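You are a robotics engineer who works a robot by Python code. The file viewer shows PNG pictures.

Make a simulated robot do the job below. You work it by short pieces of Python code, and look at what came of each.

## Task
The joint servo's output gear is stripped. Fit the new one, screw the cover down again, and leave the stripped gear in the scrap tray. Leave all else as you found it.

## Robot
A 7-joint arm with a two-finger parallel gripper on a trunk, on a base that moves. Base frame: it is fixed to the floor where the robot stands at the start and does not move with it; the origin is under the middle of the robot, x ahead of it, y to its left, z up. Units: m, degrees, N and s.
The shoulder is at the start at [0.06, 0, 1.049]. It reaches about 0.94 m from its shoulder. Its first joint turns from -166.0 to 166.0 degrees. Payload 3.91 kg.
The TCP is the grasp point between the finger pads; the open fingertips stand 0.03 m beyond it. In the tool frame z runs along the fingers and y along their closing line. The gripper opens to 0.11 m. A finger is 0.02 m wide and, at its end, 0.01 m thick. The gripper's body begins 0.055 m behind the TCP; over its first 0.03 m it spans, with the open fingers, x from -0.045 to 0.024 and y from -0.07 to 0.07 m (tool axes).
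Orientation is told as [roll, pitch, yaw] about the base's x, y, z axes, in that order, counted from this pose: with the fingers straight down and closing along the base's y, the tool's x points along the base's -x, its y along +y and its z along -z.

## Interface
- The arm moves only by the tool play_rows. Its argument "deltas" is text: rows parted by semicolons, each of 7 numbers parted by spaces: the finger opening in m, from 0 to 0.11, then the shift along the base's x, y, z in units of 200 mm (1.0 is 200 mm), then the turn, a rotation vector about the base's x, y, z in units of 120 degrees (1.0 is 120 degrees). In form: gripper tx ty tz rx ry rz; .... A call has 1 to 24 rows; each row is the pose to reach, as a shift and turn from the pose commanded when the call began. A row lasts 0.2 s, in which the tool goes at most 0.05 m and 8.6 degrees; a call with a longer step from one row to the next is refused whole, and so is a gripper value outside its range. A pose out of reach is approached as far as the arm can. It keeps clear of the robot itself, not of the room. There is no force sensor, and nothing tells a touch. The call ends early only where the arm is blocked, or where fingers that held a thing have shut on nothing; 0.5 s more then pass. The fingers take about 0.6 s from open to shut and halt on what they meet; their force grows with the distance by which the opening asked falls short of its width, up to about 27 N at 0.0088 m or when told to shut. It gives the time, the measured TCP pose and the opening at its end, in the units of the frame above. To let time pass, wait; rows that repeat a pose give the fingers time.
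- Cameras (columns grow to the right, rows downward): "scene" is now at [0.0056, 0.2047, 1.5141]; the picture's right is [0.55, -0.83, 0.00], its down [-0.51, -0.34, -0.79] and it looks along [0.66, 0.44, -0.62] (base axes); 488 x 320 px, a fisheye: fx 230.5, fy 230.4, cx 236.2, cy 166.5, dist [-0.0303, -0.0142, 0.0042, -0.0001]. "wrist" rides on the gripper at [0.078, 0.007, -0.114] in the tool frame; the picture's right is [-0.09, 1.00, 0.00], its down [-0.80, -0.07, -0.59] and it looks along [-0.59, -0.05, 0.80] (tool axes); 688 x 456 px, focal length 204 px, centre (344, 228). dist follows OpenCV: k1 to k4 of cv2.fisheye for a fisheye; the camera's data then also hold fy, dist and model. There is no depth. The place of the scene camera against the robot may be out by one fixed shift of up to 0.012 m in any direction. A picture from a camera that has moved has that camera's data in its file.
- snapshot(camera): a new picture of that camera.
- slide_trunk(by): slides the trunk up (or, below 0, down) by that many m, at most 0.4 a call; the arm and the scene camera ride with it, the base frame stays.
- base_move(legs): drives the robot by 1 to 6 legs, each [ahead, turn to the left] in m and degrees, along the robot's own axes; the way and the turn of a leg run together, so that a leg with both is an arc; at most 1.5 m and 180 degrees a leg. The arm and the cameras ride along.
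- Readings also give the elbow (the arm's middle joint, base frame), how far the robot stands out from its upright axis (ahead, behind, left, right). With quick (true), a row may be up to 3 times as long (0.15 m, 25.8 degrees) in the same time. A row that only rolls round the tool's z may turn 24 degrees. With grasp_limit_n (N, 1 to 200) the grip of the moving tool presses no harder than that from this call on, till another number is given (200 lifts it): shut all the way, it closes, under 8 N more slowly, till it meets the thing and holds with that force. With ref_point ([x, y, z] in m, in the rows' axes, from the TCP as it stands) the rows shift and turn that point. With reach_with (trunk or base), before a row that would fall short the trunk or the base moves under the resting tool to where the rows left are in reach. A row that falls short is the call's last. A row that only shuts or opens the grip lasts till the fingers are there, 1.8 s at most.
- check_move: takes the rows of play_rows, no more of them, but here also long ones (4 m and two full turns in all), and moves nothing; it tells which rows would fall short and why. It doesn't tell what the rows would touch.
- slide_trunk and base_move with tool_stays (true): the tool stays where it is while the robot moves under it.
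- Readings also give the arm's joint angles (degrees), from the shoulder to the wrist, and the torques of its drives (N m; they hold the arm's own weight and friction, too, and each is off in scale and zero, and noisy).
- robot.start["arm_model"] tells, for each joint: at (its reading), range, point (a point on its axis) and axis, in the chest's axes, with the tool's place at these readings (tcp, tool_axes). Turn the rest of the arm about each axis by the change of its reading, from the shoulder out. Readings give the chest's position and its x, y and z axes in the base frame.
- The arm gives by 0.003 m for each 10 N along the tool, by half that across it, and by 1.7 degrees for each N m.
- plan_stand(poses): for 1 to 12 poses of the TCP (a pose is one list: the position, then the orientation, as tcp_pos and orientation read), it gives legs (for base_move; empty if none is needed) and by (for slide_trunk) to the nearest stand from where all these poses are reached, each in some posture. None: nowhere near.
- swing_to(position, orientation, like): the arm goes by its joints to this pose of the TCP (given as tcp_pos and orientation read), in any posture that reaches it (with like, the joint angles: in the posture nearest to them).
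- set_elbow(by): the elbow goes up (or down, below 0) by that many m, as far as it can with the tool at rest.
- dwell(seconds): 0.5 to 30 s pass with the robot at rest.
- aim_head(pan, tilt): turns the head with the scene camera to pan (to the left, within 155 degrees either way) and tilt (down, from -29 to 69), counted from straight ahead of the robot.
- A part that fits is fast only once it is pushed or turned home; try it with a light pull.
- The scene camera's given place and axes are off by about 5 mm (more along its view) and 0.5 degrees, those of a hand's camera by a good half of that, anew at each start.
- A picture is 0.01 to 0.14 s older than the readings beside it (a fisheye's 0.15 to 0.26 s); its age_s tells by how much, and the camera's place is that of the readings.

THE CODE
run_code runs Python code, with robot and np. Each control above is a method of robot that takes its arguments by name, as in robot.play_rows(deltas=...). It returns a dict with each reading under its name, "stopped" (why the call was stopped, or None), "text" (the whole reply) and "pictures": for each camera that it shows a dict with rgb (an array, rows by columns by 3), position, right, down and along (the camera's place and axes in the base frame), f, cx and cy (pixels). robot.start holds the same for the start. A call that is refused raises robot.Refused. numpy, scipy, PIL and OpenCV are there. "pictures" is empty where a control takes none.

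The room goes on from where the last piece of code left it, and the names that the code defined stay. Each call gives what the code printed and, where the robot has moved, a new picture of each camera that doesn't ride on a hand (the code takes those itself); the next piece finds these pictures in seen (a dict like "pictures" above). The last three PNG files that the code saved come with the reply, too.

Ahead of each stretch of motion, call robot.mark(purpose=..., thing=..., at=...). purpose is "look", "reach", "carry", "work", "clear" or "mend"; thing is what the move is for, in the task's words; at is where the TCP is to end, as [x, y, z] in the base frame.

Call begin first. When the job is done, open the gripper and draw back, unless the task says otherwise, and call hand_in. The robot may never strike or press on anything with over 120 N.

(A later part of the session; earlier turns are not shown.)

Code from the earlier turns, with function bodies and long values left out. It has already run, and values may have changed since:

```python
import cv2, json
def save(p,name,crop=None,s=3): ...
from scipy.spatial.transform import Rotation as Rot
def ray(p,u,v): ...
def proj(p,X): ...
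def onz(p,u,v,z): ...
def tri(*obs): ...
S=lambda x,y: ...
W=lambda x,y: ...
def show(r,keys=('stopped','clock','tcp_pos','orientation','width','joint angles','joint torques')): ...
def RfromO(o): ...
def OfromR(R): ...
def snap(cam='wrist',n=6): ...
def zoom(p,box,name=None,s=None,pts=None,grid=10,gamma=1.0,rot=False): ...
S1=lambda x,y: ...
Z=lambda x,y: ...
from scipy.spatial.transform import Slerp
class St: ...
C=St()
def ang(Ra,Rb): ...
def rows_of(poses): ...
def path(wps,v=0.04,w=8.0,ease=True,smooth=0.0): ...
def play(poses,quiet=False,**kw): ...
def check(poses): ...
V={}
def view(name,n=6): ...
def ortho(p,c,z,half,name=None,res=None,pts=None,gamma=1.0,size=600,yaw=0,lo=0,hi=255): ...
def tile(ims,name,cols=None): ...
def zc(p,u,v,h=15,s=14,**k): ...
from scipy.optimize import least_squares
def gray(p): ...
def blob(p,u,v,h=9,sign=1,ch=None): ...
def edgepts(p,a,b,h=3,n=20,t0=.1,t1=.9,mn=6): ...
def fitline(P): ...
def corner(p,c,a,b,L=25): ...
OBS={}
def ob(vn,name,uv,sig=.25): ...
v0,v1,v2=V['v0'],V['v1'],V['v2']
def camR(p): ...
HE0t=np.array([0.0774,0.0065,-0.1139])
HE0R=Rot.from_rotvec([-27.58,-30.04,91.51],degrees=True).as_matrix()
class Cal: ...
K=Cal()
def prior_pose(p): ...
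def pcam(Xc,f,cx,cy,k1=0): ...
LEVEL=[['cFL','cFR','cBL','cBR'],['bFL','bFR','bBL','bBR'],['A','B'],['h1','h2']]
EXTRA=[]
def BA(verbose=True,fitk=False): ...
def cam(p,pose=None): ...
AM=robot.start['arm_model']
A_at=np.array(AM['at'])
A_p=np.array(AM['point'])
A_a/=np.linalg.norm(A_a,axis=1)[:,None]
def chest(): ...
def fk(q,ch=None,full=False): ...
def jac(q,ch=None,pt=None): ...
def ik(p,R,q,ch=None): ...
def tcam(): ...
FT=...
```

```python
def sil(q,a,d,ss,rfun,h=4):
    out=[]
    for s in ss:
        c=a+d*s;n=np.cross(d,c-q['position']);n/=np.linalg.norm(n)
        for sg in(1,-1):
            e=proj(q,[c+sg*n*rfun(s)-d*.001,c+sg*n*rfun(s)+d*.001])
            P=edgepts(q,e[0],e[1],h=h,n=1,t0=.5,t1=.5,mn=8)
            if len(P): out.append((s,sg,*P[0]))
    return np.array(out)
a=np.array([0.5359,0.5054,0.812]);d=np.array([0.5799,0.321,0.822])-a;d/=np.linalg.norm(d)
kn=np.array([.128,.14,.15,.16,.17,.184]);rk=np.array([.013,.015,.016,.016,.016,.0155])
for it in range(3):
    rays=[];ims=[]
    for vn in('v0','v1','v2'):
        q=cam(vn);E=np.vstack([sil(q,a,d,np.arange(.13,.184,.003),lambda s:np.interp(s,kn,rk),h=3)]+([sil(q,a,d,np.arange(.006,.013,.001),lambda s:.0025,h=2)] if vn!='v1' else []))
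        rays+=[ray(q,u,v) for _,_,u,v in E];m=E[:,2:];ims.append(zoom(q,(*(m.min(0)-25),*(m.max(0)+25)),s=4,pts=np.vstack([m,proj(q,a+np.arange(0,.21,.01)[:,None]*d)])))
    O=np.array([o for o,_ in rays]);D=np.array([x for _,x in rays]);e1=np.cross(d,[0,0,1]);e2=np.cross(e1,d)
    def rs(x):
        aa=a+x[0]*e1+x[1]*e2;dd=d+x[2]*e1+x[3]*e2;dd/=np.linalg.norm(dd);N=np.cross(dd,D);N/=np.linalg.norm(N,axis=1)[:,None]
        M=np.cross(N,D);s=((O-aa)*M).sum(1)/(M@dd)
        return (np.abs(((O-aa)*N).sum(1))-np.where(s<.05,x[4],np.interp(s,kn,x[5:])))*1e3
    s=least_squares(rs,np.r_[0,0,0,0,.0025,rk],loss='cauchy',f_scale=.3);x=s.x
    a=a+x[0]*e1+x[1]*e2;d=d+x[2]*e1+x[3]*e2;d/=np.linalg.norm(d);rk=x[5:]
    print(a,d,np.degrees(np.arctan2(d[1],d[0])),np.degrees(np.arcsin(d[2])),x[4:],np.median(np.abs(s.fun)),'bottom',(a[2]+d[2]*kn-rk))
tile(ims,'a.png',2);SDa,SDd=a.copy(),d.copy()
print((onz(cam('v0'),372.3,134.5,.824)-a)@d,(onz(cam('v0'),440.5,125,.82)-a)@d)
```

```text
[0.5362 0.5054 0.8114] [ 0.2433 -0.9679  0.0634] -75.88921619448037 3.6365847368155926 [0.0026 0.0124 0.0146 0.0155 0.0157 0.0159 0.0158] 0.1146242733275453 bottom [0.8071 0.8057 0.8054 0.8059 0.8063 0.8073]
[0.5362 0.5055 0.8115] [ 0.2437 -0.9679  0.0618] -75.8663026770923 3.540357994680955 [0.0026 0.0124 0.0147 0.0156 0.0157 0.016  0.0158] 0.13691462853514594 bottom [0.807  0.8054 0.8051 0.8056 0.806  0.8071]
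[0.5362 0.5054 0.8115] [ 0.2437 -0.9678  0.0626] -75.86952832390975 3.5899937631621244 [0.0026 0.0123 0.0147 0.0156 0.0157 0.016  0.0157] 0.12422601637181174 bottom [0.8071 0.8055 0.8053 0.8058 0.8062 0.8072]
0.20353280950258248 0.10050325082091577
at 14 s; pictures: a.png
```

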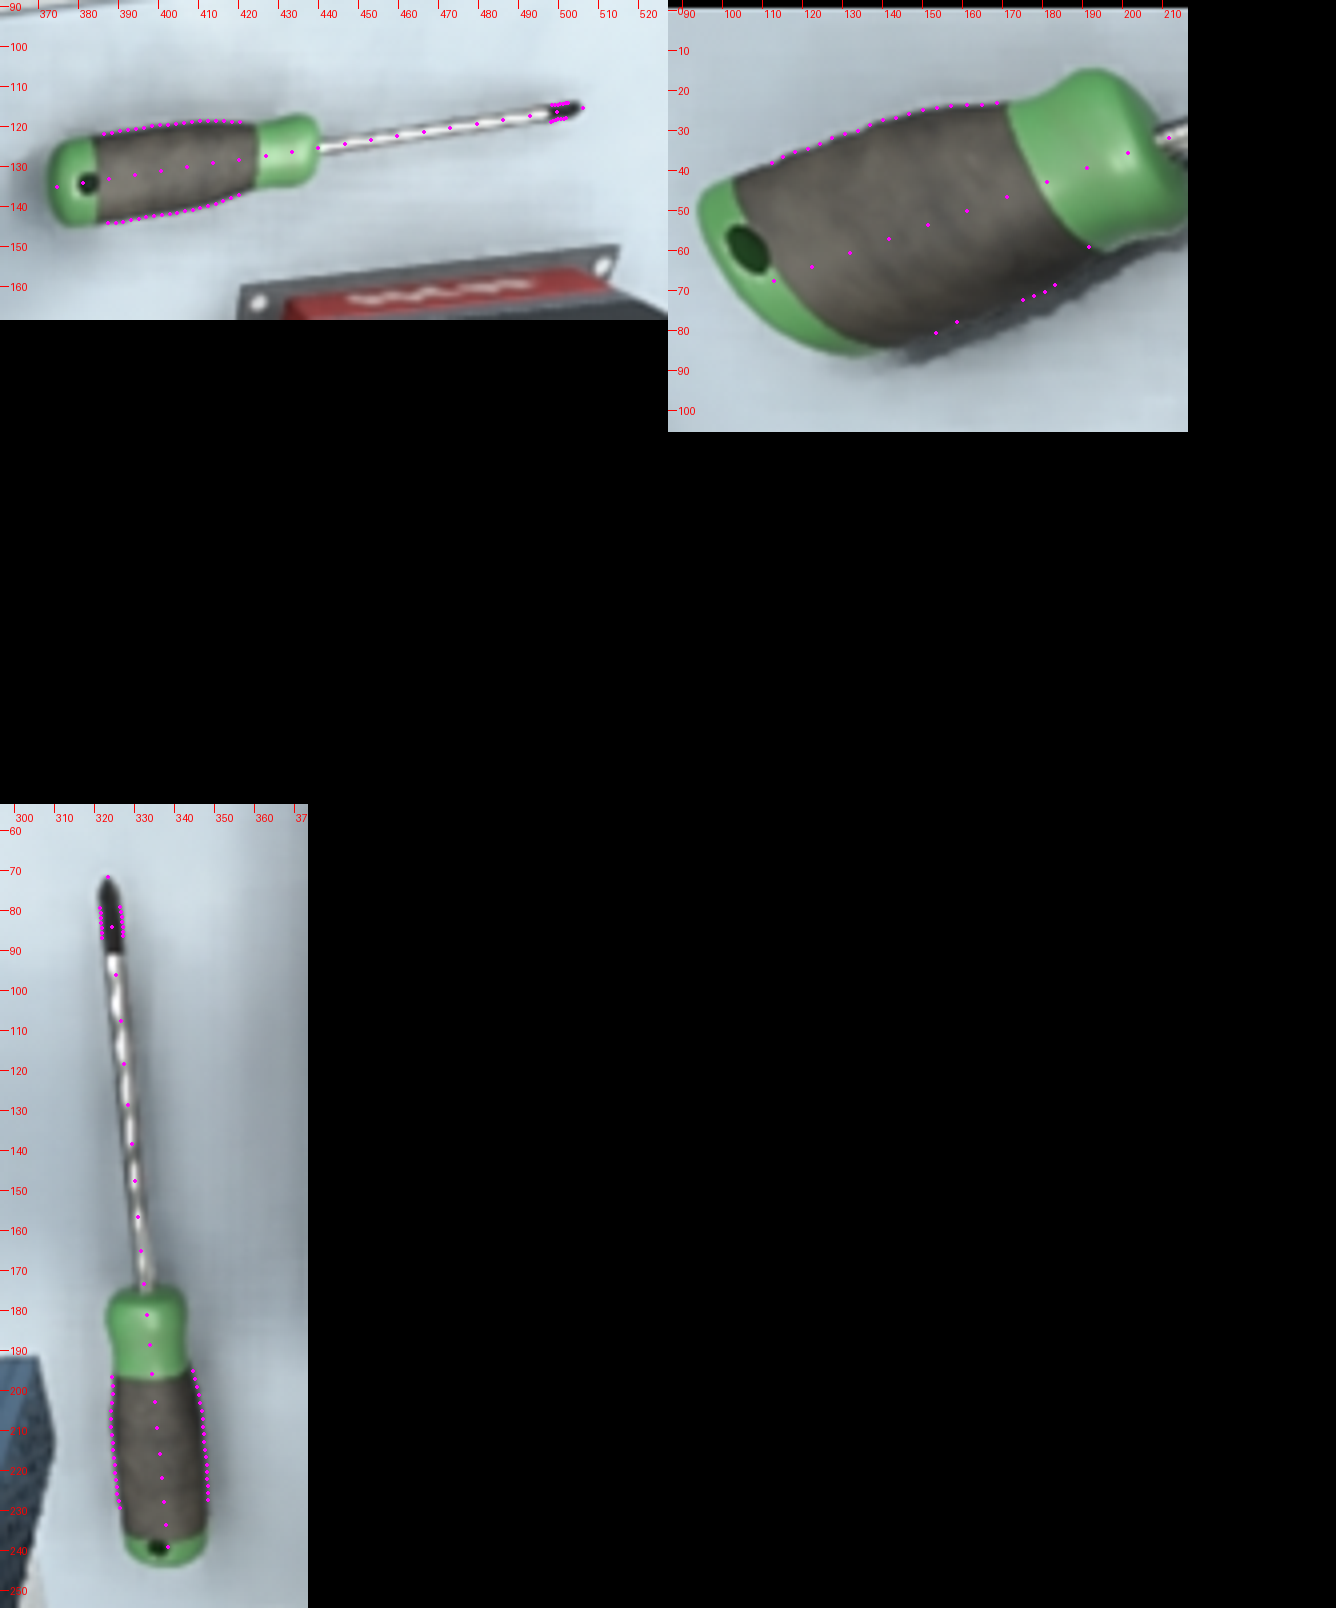

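```python
AL=27
Rg=RfromO([0,90-AL,-75.87])
print(Rg)
pg=SDa+SDd*0.163-Rg[:,2]*0.014
print(pg)
pl=path([(pg+[0.003,-0.012,0.04],Rg,0.06)]);check(pl+[(pg,Rg,0.06)])
q=C.last['joint angles']
for p_,R_,g in pl: q=ik(p_,R_,q)
print(q,fk(q,full=True)[2])
robot.mark(purpose='reach',thing='screwdriver',at=list(map(float,pg)))
r=play(pl);p=view('v3');q3=cam('v3')
zoom(p,(0,0,688,300),'a.png',s=2,grid=20,pts=proj(q3,list(K.P.values())))
ps2=snap('scene');zoom(ps2,(210,130,340,240),'b.png')
```

```text
[[-0.1108  0.9697 -0.2175]
 [ 0.4403  0.2441  0.864 ]
 [ 0.891   0.     -0.454 ]]
[0.579  0.3356 0.828 ]
every row is in reach
[ 25.4023  48.2802  -0.7956 110.9552  55.3079  74.3977  18.703 ] [[0.1722 0.259  0.8903]
 [0.1721 0.2589 1.0503]
 [0.2549 0.2394 1.1261]
 [0.4725 0.1876 1.2749]
 [0.5452 0.1688 1.1837]
 [0.6266 0.1465 0.9611]
 [0.6113 0.207  0.9293]]
t 16.5 tcp [0.5826, 0.3229, 0.8699] [0.0, 63.2, -76.1] err mm [ 0.6 -0.7  1.9] deg [ 0.19  0.05 -0.23] w 0.0589 
   q [25.7, 48.0, -0.6, 111.2, 55.4, 74.4, 18.8] tau [0.02, -20.06, -0.88, -2.42, 0.16, 1.05, -0.05]
at 16 s; pictures: scene, a.png, b.png
```

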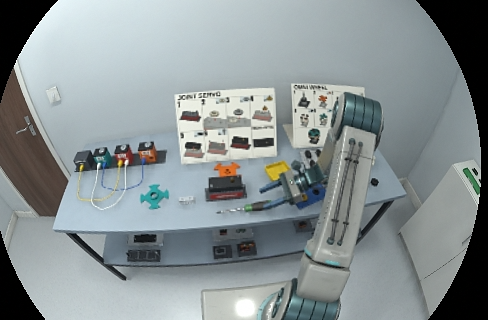

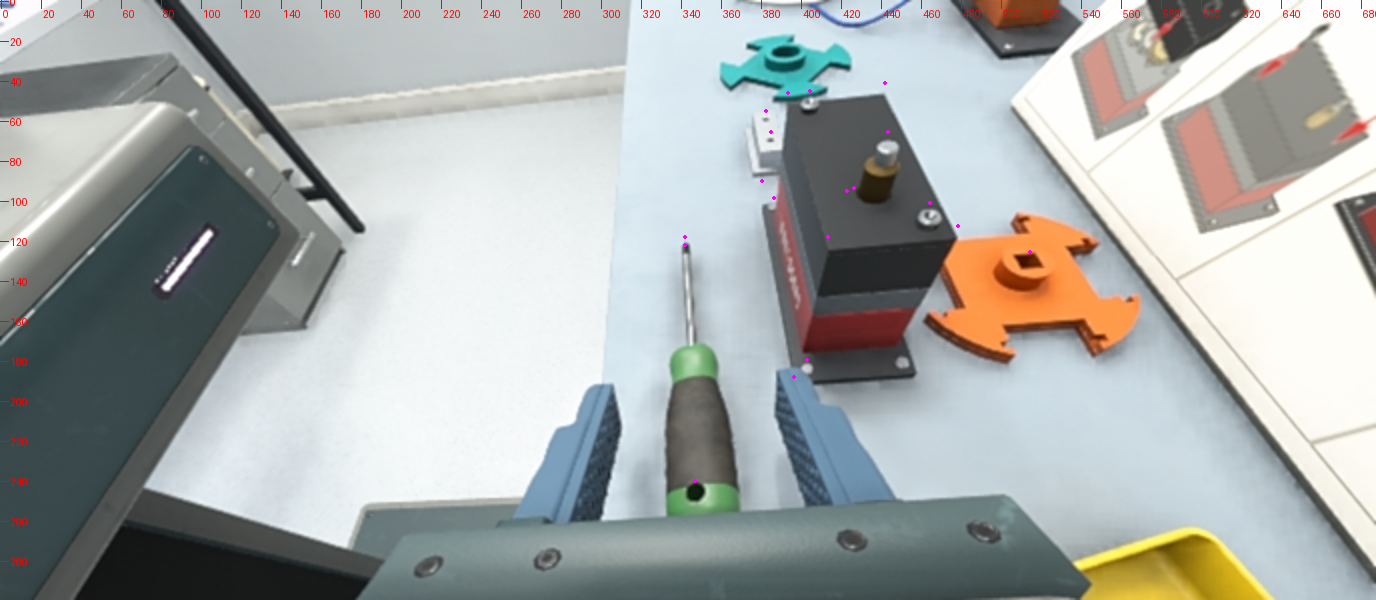

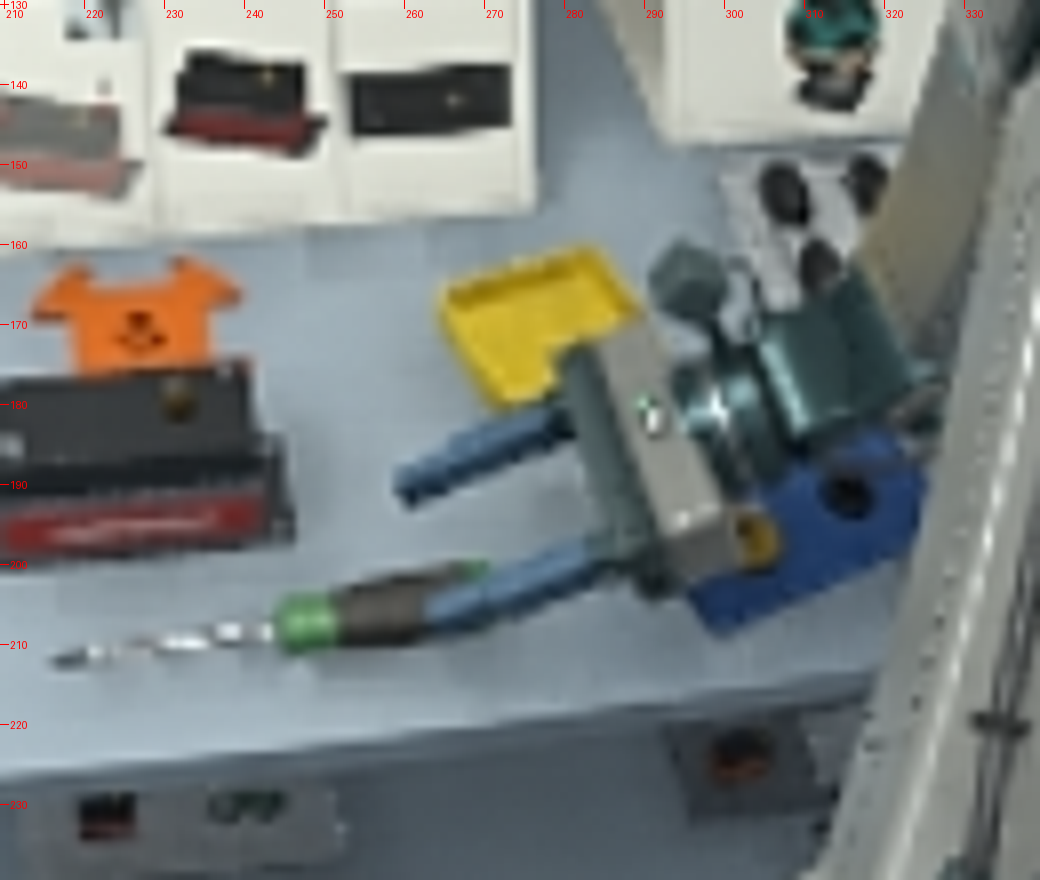

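```python
v3=V['v3']
zoom(v3,(365,35,495,135),'a.png',s=10)
tile([zoom(v3,(385,165,465,200),s=10),zoom(v3,(490,115,540,150),s=10),zoom(v3,(325,230,375,262),s=10),zoom(v3,(325,112,365,145),s=10)],'b.png',2)
```

```text
at 16 s; pictures: a.png, b.png
```

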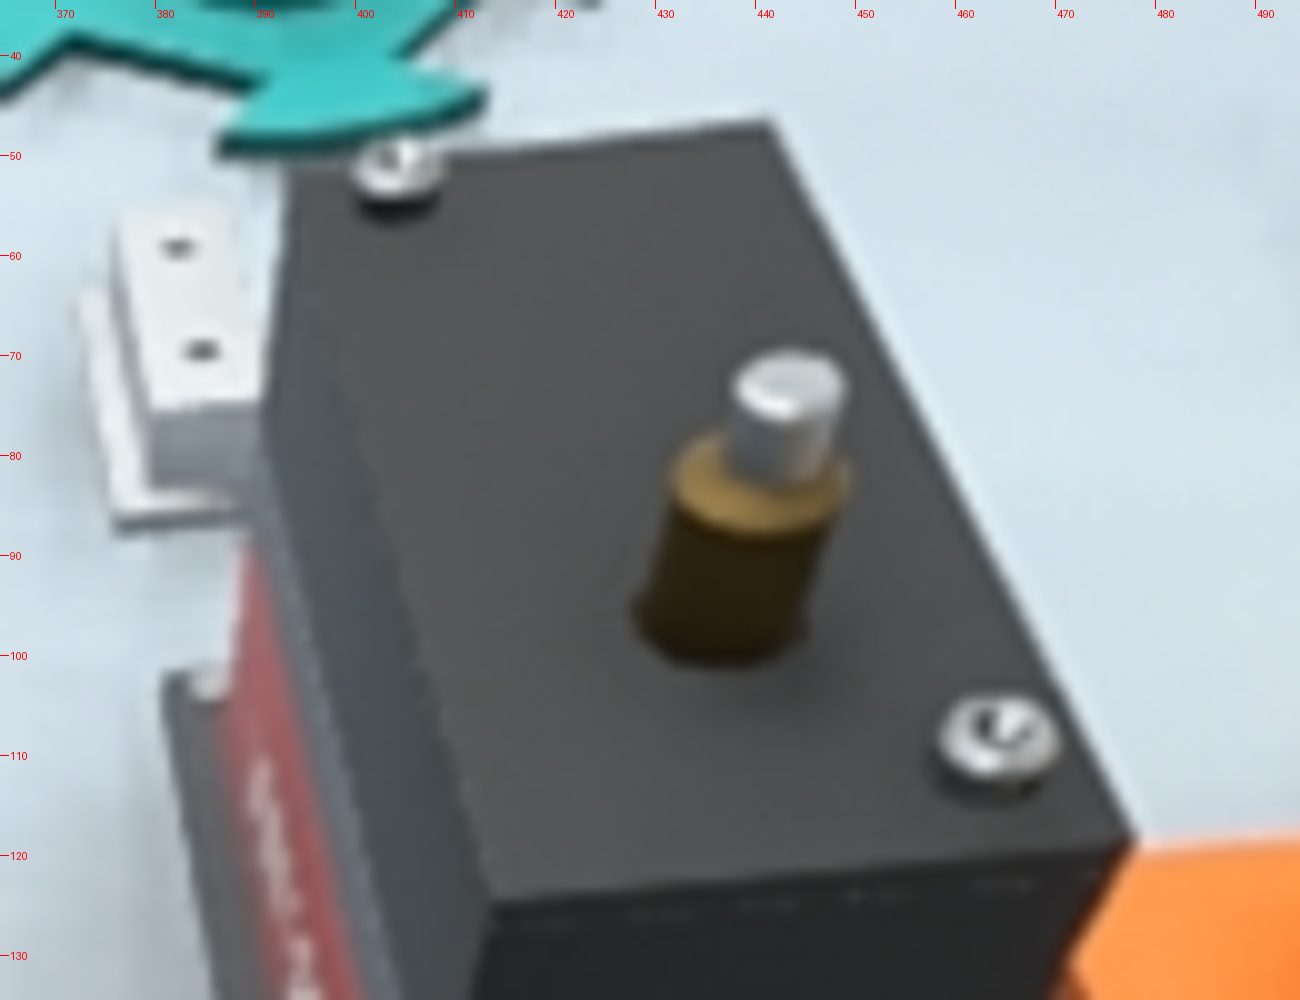

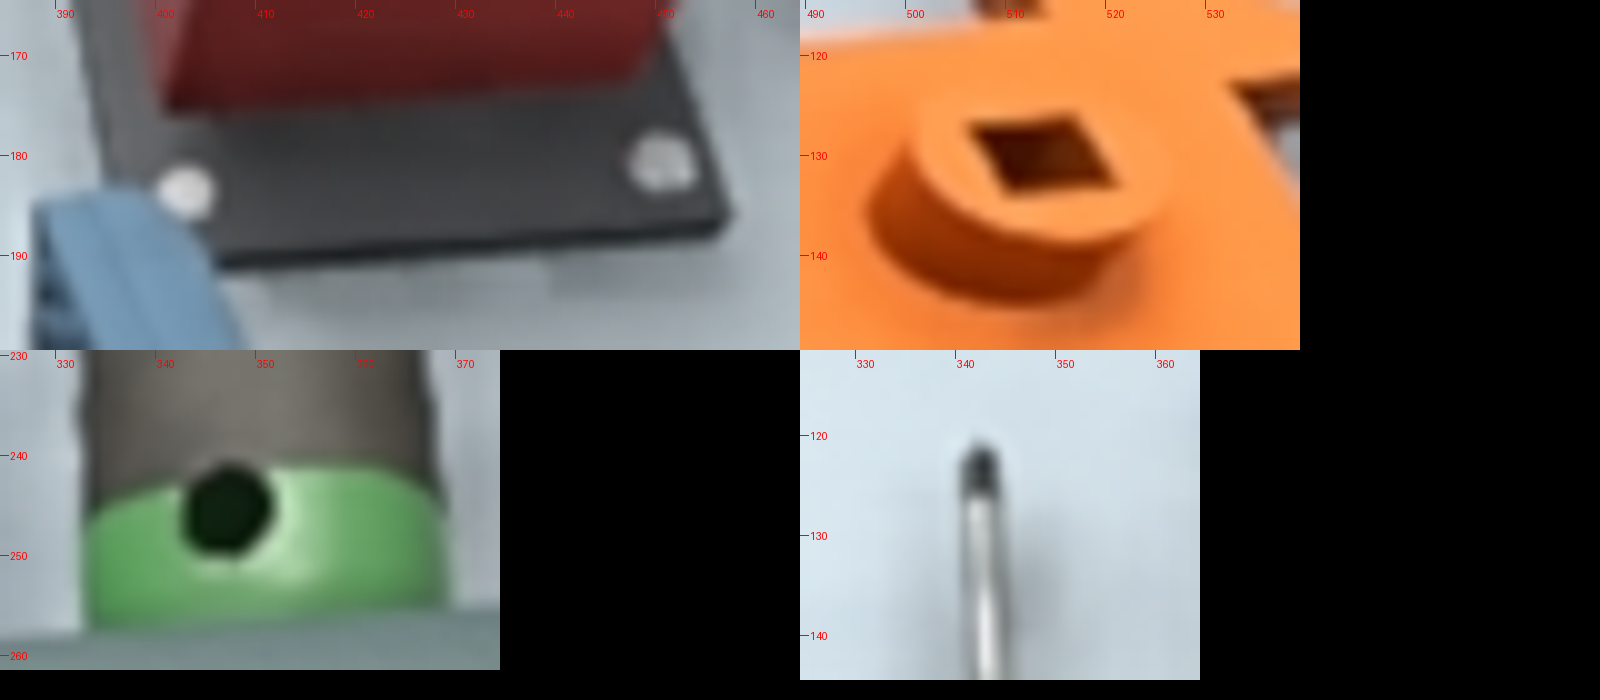

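```python
ob('v3','A',(404.4,51.1),.4);ob('v3','B',(464.4,108.0),.4);ob('v3','shaft',(443.5,73.0),.35);ob('v3','h1',(384.8,69.5));ob('v3','h2',(382.3,59.2))
ob('v3','cBL',corner(v3,(441.7,46.4),(410,49.8),(478.3,118.3)));ob('v3','cBR',corner(v3,(478.3,118.3),(441.7,46.4),(413.7,124.8)));ob('v3','cFR',(413.7,124.8),.4)
ob('v3','bFR',(403.2,183.7),.35);ob('v3','bBR',(450.7,180.6),.35);ob('v3','sq',(513.7,130.1));ob('v3','sdhole',(347.3,245.6),.4);ob('v3','sdtip',(342.5,120.9),.6)
for it in range(2):
    for k in('cBL',):pass
BA()
def fit_sd(views,a,d,rk,tipviews,smax=.184,fixr=False):
  for it in range(3):
    rays=[];ims=[]
    for i,q in enumerate(views):
        E=np.vstack([sil(q,a,d,np.arange(.13,smax,.002),lambda s:np.interp(s,kn,rk),h=3)]+([sil(q,a,d,np.arange(.006,.013,.001),lambda s:.0025,h=1.6)] if i in tipviews else []))
        rays+=[ray(q,u,v) for _,_,u,v in E];m=E[:,2:];ims.append(zoom(q,(*(m.min(0)-25),*(m.max(0)+25)),s=4,pts=np.vstack([m,proj(q,a+np.arange(0,.21,.01)[:,None]*d)])))
    O=np.array([o for o,_ in rays]);D=np.array([x for _,x in rays]);e1=np.cross(d,[0,0,1]);e2=np.cross(e1,d)
    def rs(x):
        aa=a+x[0]*e1+x[1]*e2;dd=d+x[2]*e1+x[3]*e2;dd/=np.linalg.norm(dd);N=np.cross(dd,D);N/=np.linalg.norm(N,axis=1)[:,None]
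        M=np.cross(N,D);s=((O-aa)*M).sum(1)/(M@dd)
        return (np.abs(((O-aa)*N).sum(1))-np.where(s<.05,x[4],np.interp(s,kn,x[5:])))*1e3
    s=least_squares(rs,np.r_[0,0,0,0,.0025,rk],loss='cauchy',f_scale=.3);x=s.x
    a=a+x[0]*e1+x[1]*e2;d=d+x[2]*e1+x[3]*e2;d/=np.linalg.norm(d);rk=x[5:]
  print(a,d,np.degrees(np.arctan2(d[1],d[0])),np.degrees(np.arcsin(d[2])),x[4:],np.median(np.abs(s.fun)),'bottom',(a[2]+d[2]*kn-rk))
  return a,d,rk,ims
SDa,SDd,rk,ims=fit_sd([cam(v) for v in('v0','v1','v2','v3')],K.P['sdtip'].copy(),SDd,rk,(0,2,3))
```

```text
HE [-1.49 -3.27  3.95 -0.26 -0.03  0.06  0.   -0.08 -0.12 -0.  ] 
 sd [0.51 0.55 0.94 0.09 0.1  0.12 0.1  0.26 0.27 0.  ] rms 0.132 cost 9.6
big []
v0 [ 0.17 -0.12 -0.06 -0.   -0.02  0.01] vs cmd [ 0.6  -0.3   0.01] [-0.05 -0.07  0.  ]
v1 [-0.02  0.21 -0.38  0.01 -0.01 -0.02] vs cmd [ 0.36  0.39 -0.45] [ 0.1   0.03 -0.11]
v2 [-0.07 -0.11  0.27 -0.01 -0.    0.02] vs cmd [-0.1   0.41  0.72] [ 0.23 -0.18 -0.11]
v3 [-0.07  0.02  0.17  0.04 -0.01 -0.03] vs cmd [ 0.16 -0.14  1.62] [ 0.18  0.04 -0.23]
bFL [0.5897 0.5479 0.8075] [0.5 0.5 0.8]
bFR [0.6222 0.41   0.8075] [0.5 0.6 0.8]
shaft [0.6362 0.4594 0.8894] [0.4 0.5 0.7]
bBL [0.6385 0.5595 0.8075] [0.5 0.6 0.8]
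A [0.6033 0.5295 0.8742] [0.4 0.5 0.7]
B [0.6573 0.4394 0.8742] [0.5 0.5 0.7]
h1 [0.5799 0.6115 0.8167] [0.5 0.8 0.8]
h2 [0.5729 0.6405 0.8167] [0.6 0.8 0.8]
cBL [0.6417 0.5485 0.8704] [0.5 0.5 0.7]
cFR [0.6189 0.4204 0.8704] [0.4 0.5 0.6]
cBR [0.6692 0.4323 0.8704] [0.5 0.5 0.6]
pBL [0.6435 0.5675 0.8055] [0.8 0.8 2.4]
cFL [0.5917 0.5369 0.8704] [0.5 0.5 0.7]
sq [0.7347 0.4919 0.8187] [0.7 0.6 0.8]
sdtip [0.5358 0.5053 0.8064] [0.6 0.6 1. ]
sdband [0.5392 0.4908 0.8105] [0.6 0.6 1.6]
sdhole [0.5798 0.3208 0.8323] [0.5 0.7 0.8]
ngear [0.633  0.1892 0.8351] [0.8 1.  1.2]
[0.5359 0.5054 0.8071] [ 0.244  -0.9678  0.0622] -75.84758782042 3.568395424460828 [0.0026 0.0123 0.0146 0.0156 0.0158 0.0159 0.0159] 0.15652948251509632 bottom [0.8028 0.8012 0.8008 0.8013 0.8018 0.8027]
at 16 s; pictures: none, as the robot has not moved
```

```python
Rg=RfromO([0,90-AL,-75.7])
pg=SDa+SDd*0.163-Rg[:,2]*0.018+[-0.0002,0,-0.0003];print(pg)
robot.mark(purpose='reach',thing='screwdriver',at=list(map(float,pg)))
pl=path([(pg,Rg,0.05)],v=0.015)
r=play(pl+[(pg,Rg,0.0)])
p=view('v4');p['contact']=True;q4=cam('v4')
zoom(p,(280,40,560,270),'a.png',s=5,grid=20,pts=proj(q4,list(K.P.values())))
SDgrasp=(pg.copy(),Rg.copy())
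```

```text
[0.5794 0.3321 0.8251]
t 18.6 tcp [0.5801, 0.332, 0.825] [0.3, 63.0, -75.8] err mm [ 0.7 -0.1 -0.1] deg [ 0.03 -0.13 -0.37] w 0.0329 
   q [25.3, 53.8, 0.3, 110.0, 56.9, 71.0, 15.3] tau [0.75, -19.99, -0.35, -1.67, 0.26, 1.22, -0.01]
at 19 s; pictures: scene, a.png
```

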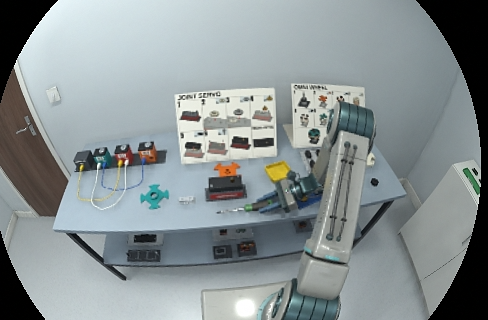

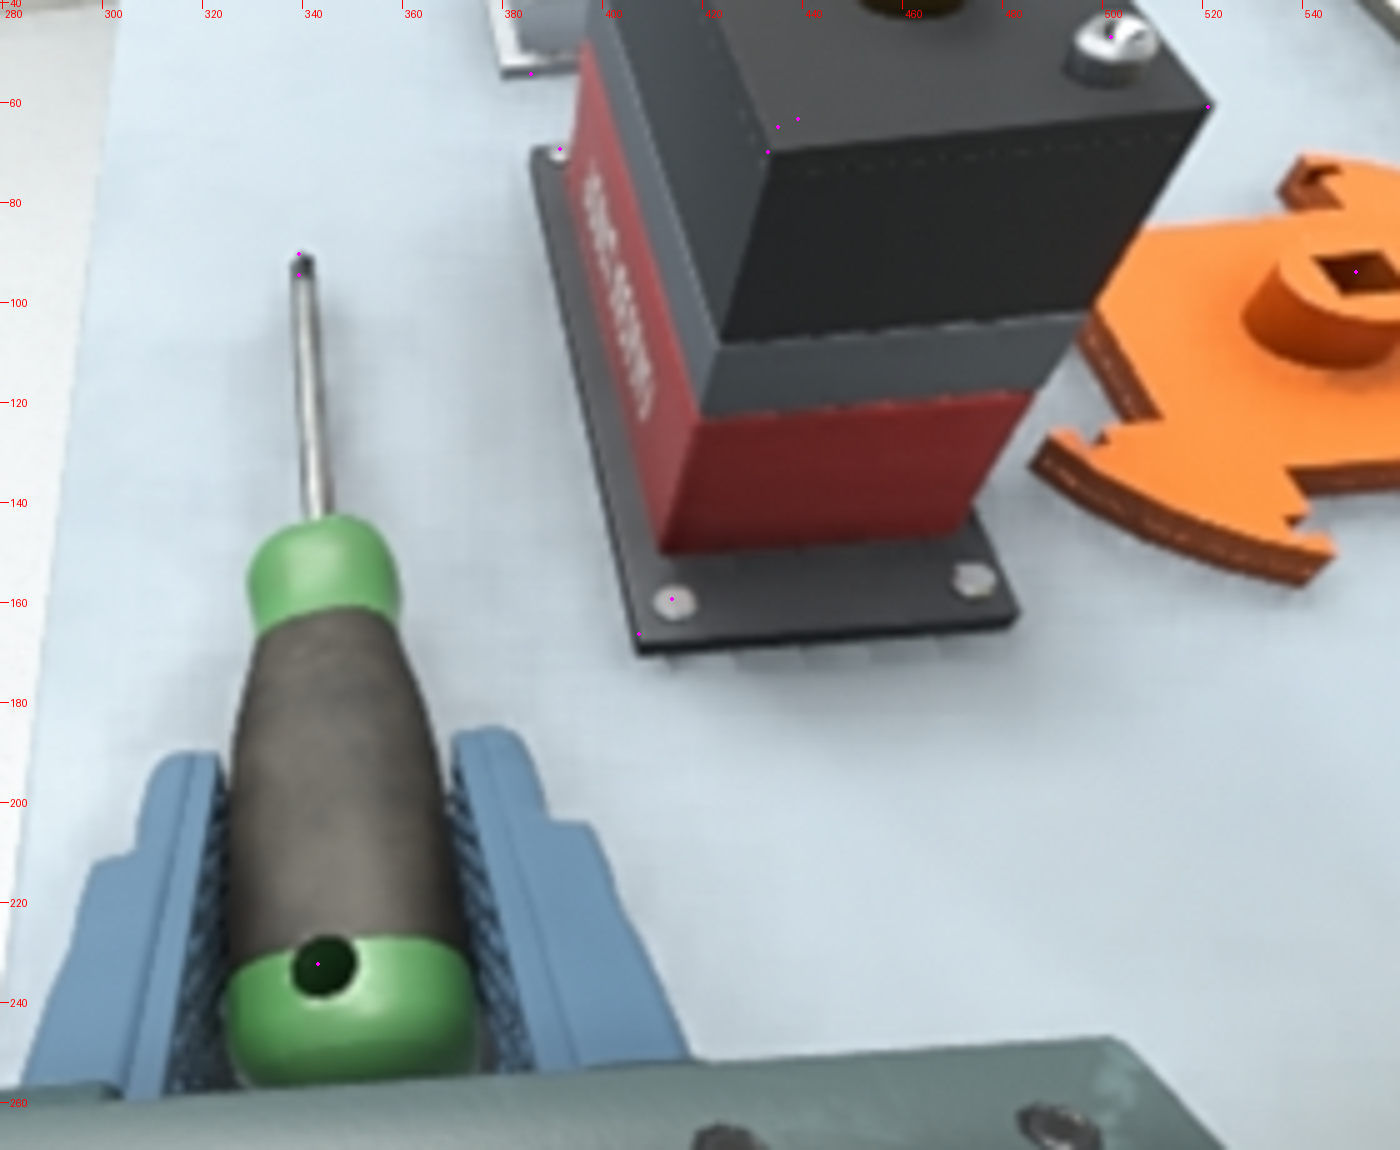

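```python
v4=V['v4']
ob('v4','bFR',blob(v4,414.6,160,7));ob('v4','bBR',blob(v4,474.3,155.4,7));ob('v4','sq',blob(v4,551.3,94.2,12,-1,0));ob('v4','cFR',(433.7,70.1),.5)
ob('v4','cBR',corner(v4,(522.3,60.5),(507,40),(508,85)));ob('v4','B',(502.3,47.3),.6)
for h in('h1','h2'): ob('v4',h,blob(v4,*proj(q4,K.P[h])[0]+[.3,.4],3,-1))
BA(False);q4=cam('v4')
for k in('pFL','pFR'):K.P.pop(k,None)
t,R=K.pose['v4'];TIP=R.T@(SDa-t);AX=-R.T@SDd;HOLE=R.T@(K.P['sdhole']-t)
print('tip',TIP,'axis',AX,np.degrees(np.arctan2(AX[0],AX[2])),'hole',HOLE,proj(tcam(),[TIP,HOLE]),blob(v4,344.4,232.7,10,-1,1))
def Rv(psi):
    Ra=RfromO([0,-np.degrees(np.arctan2(AX[0],AX[2])),0]);a=Ra@AX
    return Rot.from_euler('z',psi,degrees=True).as_matrix()@Rot.from_rotvec(np.cross(a,[0,0,-1])).as_matrix()@Ra
def tp(X,psi,g=0.0): R=Rv(psi);return (np.array(X,float)-R@TIP,R,g)
for name in('A','B','h1','h2'):
    q=np.array(C.last['joint angles']);X=K.P[name]
    for p_,R_,g in path([tp(X,-120)]): q=ik(p_,R_,q)
    print(name)
    for psi in range(-150,220,10):
        q=ik(*tp(X,psi)[:2],q)
        if psi%30==0 and name in('A','B') or psi%90==0: print(psi,q.round(0))
tile([zc(v4,340,95,15,16,pts=proj(q4,SDa+np.arange(0,.05,.01)[:,None]*SDd)),zc(v4,502,48,15,16)],'a.png')
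```

```text
HE [-1.63 -3.21  4.26 -0.23 -0.04  0.09 -0.01 -0.09 -0.08 -0.  ] 
 sd [0.49 0.54 0.89 0.09 0.1  0.11 0.1  0.26 0.27 0.  ] rms 0.14 cost 12.8
big []
tip [ 0.0648 -0.0009  0.1675] axis [ 0.3985 -0.0014  0.9172] 23.483046421633812 hole [ 0.0007 -0.0031 -0.0129] [[339.6583  89.4641]
 [343.4136 232.9657]] None
A
-150 [-40.  41. -34.  74.  18.  95. 168.]
-120 [-42.  38. -30.  77.   6.  89. 146.]
-90 [-45.  33. -27.  84.  -5.  79. 125.]
-60 [-46.  27. -22.  94. -15.  65. 105.]
-30 [-44.  20. -18. 104. -21.  51.  82.]
0 [-36.  14. -11. 111. -19.  38.  51.]
30 [-21.  12.  -0. 114.  -2.  31.   4.]
60 [ -4.  13.  12. 112.  17.  36. -45.]
90 [  4.  19.  18. 105.  21.  49. -78.]
120 [   7.   26.   23.   95.   15.   63. -101.]
150 [   7.   33.   27.   85.    6.   77. -122.]
180 [   4.   38.   31.   78.   -5.   88. -142.]
210 [   1.   41.   35.   74.  -17.   94. -164.]
B
-150 [-31.  43. -38.  72.  16.  95. 156.]
-120 [-35.  39. -35.  77.   5.  87. 134.]
-90 [-38.  33. -31.  86.  -6.  74. 114.]
-60 [-38.  26. -27.  96. -14.  60.  93.]
-30 [-34.  19. -21. 105. -18.  45.  68.]
0 [-23.  14. -12. 111. -11.  34.  32.]
30 [ -5.  13.   1. 112.   8.  32. -18.]
60 [  9.  16.  12. 108.  21.  41. -60.]
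90 [ 15.  22.  17. 100.  20.  55. -88.]
120 [  17.   29.   22.   89.   13.   70. -110.]
150 [  15.   36.   26.   80.    3.   83. -130.]
180 [  12.   40.   30.   73.   -8.   92. -151.]
210 [  10.   42.   34.   72.  -21.   96. -174.]
h1
-90 [-52.  43. -29.  78.   1.  78. 130.]
0 [-46.  24. -13. 107. -21.  35.  63.]
90 [ 12.  31.  42. 105.  -2.  37. -52.]
180 [   7.   54.   57.   76.  -24.   85. -121.]
h2
-90 [-53.  46. -28.  73.   2.  81. 132.]
0 [-49.  26. -13. 104. -20.  37.  65.]
90 [  7.  32.  42. 103.  -4.  37. -48.]
180 [   3.   56.   57.   72.  -25.   86. -119.]
at 19 s; pictures: a.png
```

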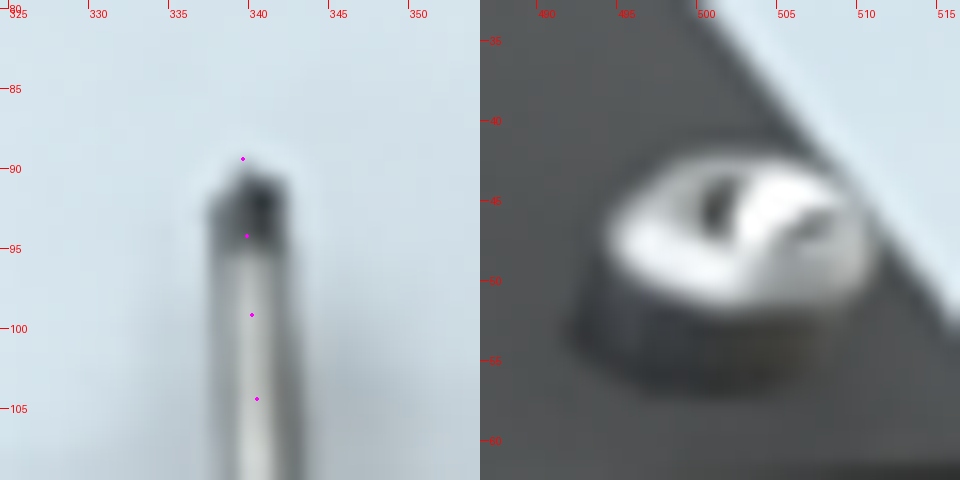

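```python
def cross4(q,X,z,r0=.001,r1=.0024):
    th=np.radians(np.arange(0,360,3));out=0
    for r_ in np.linspace(r0,r1,5):
        uv=proj(q,np.stack([X[0]+r_*np.cos(th),X[1]+r_*np.sin(th),np.full_like(th,z)],1)).astype(np.float32)
        out=out+(cv2.remap(gray(q),uv[None,:,0],uv[None,:,1],cv2.INTER_CUBIC)[0]*np.exp(4j*th)).mean()/5
    return round(np.degrees(np.angle(out))/4,1),round(abs(out),1)
ims=[]
for n in 'AB':
    for v in('v1','v2','v3','v4'):
        q=cam(v);X=K.P[n]
        print(n,v,[cross4(q,X,X[2]-dz) for dz in(0,.0007,.0015)]);ims.append(ortho(q,X,X[2],.007,size=340,pts=[X]))
tile(ims,'a.png',4)
```

```text
A v1 [(np.float64(15.1), np.float64(8.7)), (np.float64(14.8), np.float64(8.9)), (np.float64(14.5), np.float64(9.1))]
A v2 [(np.float64(15.3), np.float64(4.6)), (np.float64(14.7), np.float64(8.9)), (np.float64(14.2), np.float64(12.5))]
A v3 [(np.float64(-18.4), np.float64(2.2)), (np.float64(-18.6), np.float64(3.5)), (np.float64(-16.4), np.float64(2.0))]
A v4 [(np.float64(0.0), np.float64(0.0)), (np.float64(0.0), np.float64(0.0)), (np.float64(0.0), np.float64(0.0))]
B v1 [(np.float64(-38.0), np.float64(3.7)), (np.float64(-41.5), np.float64(3.3)), (np.float64(42.1), np.float64(3.1))]
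B v2 [(np.float64(-35.2), np.float64(5.7)), (np.float64(-32.7), np.float64(5.0)), (np.float64(-28.3), np.float64(3.6))]
B v3 [(np.float64(-24.0), np.float64(6.5)), (np.float64(-24.4), np.float64(7.7)), (np.float64(-26.0), np.float64(3.7))]
B v4 [(np.float64(-29.0), np.float64(6.8)), (np.float64(-33.9), np.float64(8.1)), (np.float64(-28.3), np.float64(1.3))]
at 19 s; pictures: a.png
```

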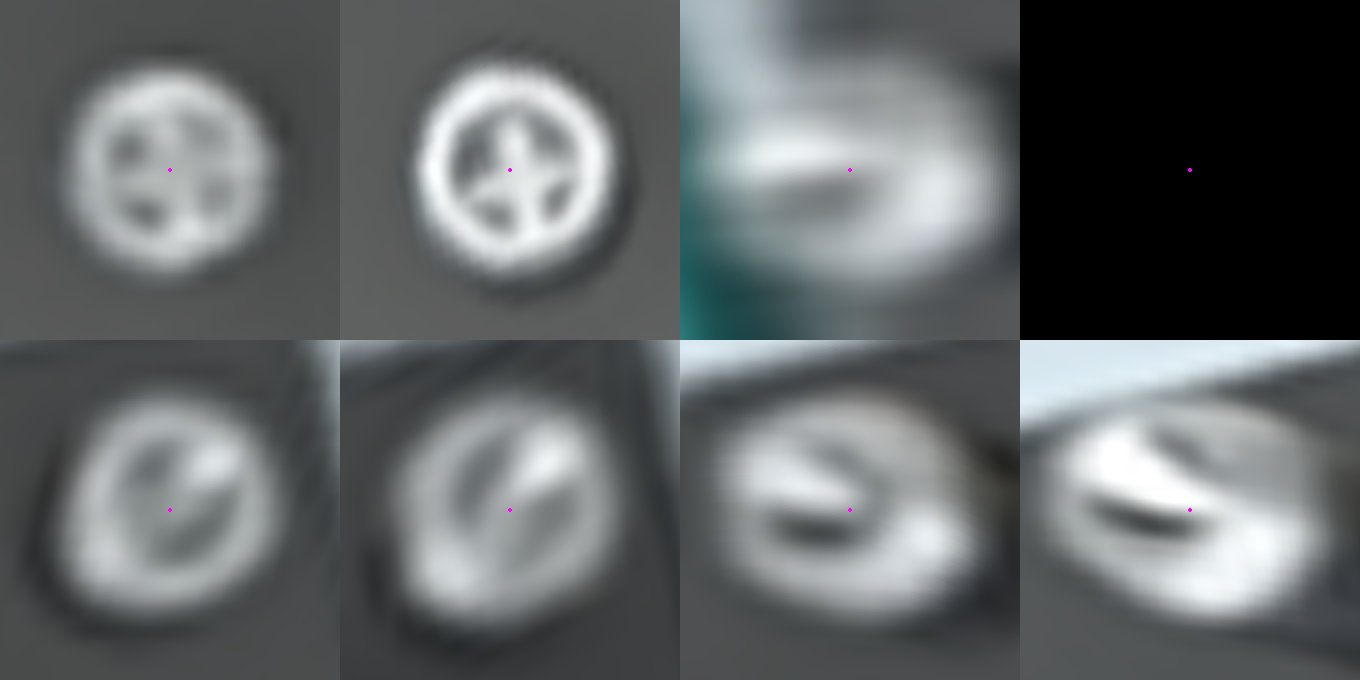

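```python
def tipnow(): return C.p+C.R@TIP
def tpath(wps,v=0.03,w=8.0,smooth=0,ease=True):
    """like path, but the points are of the screwdriver's tip"""
    p0=C.p.copy();C.p=tipnow()
    try: pl=path(wps,v=v,w=w,smooth=smooth,ease=ease)
    finally: C.p=p0
    out=[(p-R@TIP,R,g) for p,R,g in pl]
    st=np.linalg.norm(np.diff([p0]+[o[0] for o in out],axis=0),axis=1).max();assert st<0.0495,st
    return out
A=K.P['A'].copy()
Rmid=Slerp([0,1],Rot.from_matrix([C.R,Rv(-85)]))(0.72).as_matrix()
pl=tpath([(tipnow()+[0,0,0.03],None,0),([0.56,0.515,0.90],Rmid,0),(A+[0,0,0.024],Rv(-85),0),(A+[0,0,0.005],None,0)],v=0.015,smooth=1)
check(pl)
robot.mark(purpose='carry',thing='screwdriver to the near cover screw',at=list(map(float,pl[-1][0])))
r=play(pl);p=view('v5');q=cam('v5')
zoom(p,(270,40,480,270),'a.png',s=5,grid=20,pts=np.vstack([proj(q,list(K.P.values())),proj(tcam(),[TIP,HOLE])]))
tile([zc(p,340,95,15,20),zc(p,344,232,15,20),zc(v4,340,95,15,20),zc(v4,344,232,15,20)],'b.png',2)
```

```text
every row is in reach
t 22.1 tcp [0.6025, 0.5363, 1.0592] [0.1, -23.6, -85.1] err mm [-1.  -0.5  0.8] deg [-0.12 -0.02 -0.06] w 0.0327 
   q [-35.7, 30.2, -11.1, 85.3, -14.4, 78.4, 127.3] tau [0.74, -18.87, -2.67, -6.72, -0.47, 0.31, 0.01]
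at 22 s; pictures: scene, a.png, b.png
```

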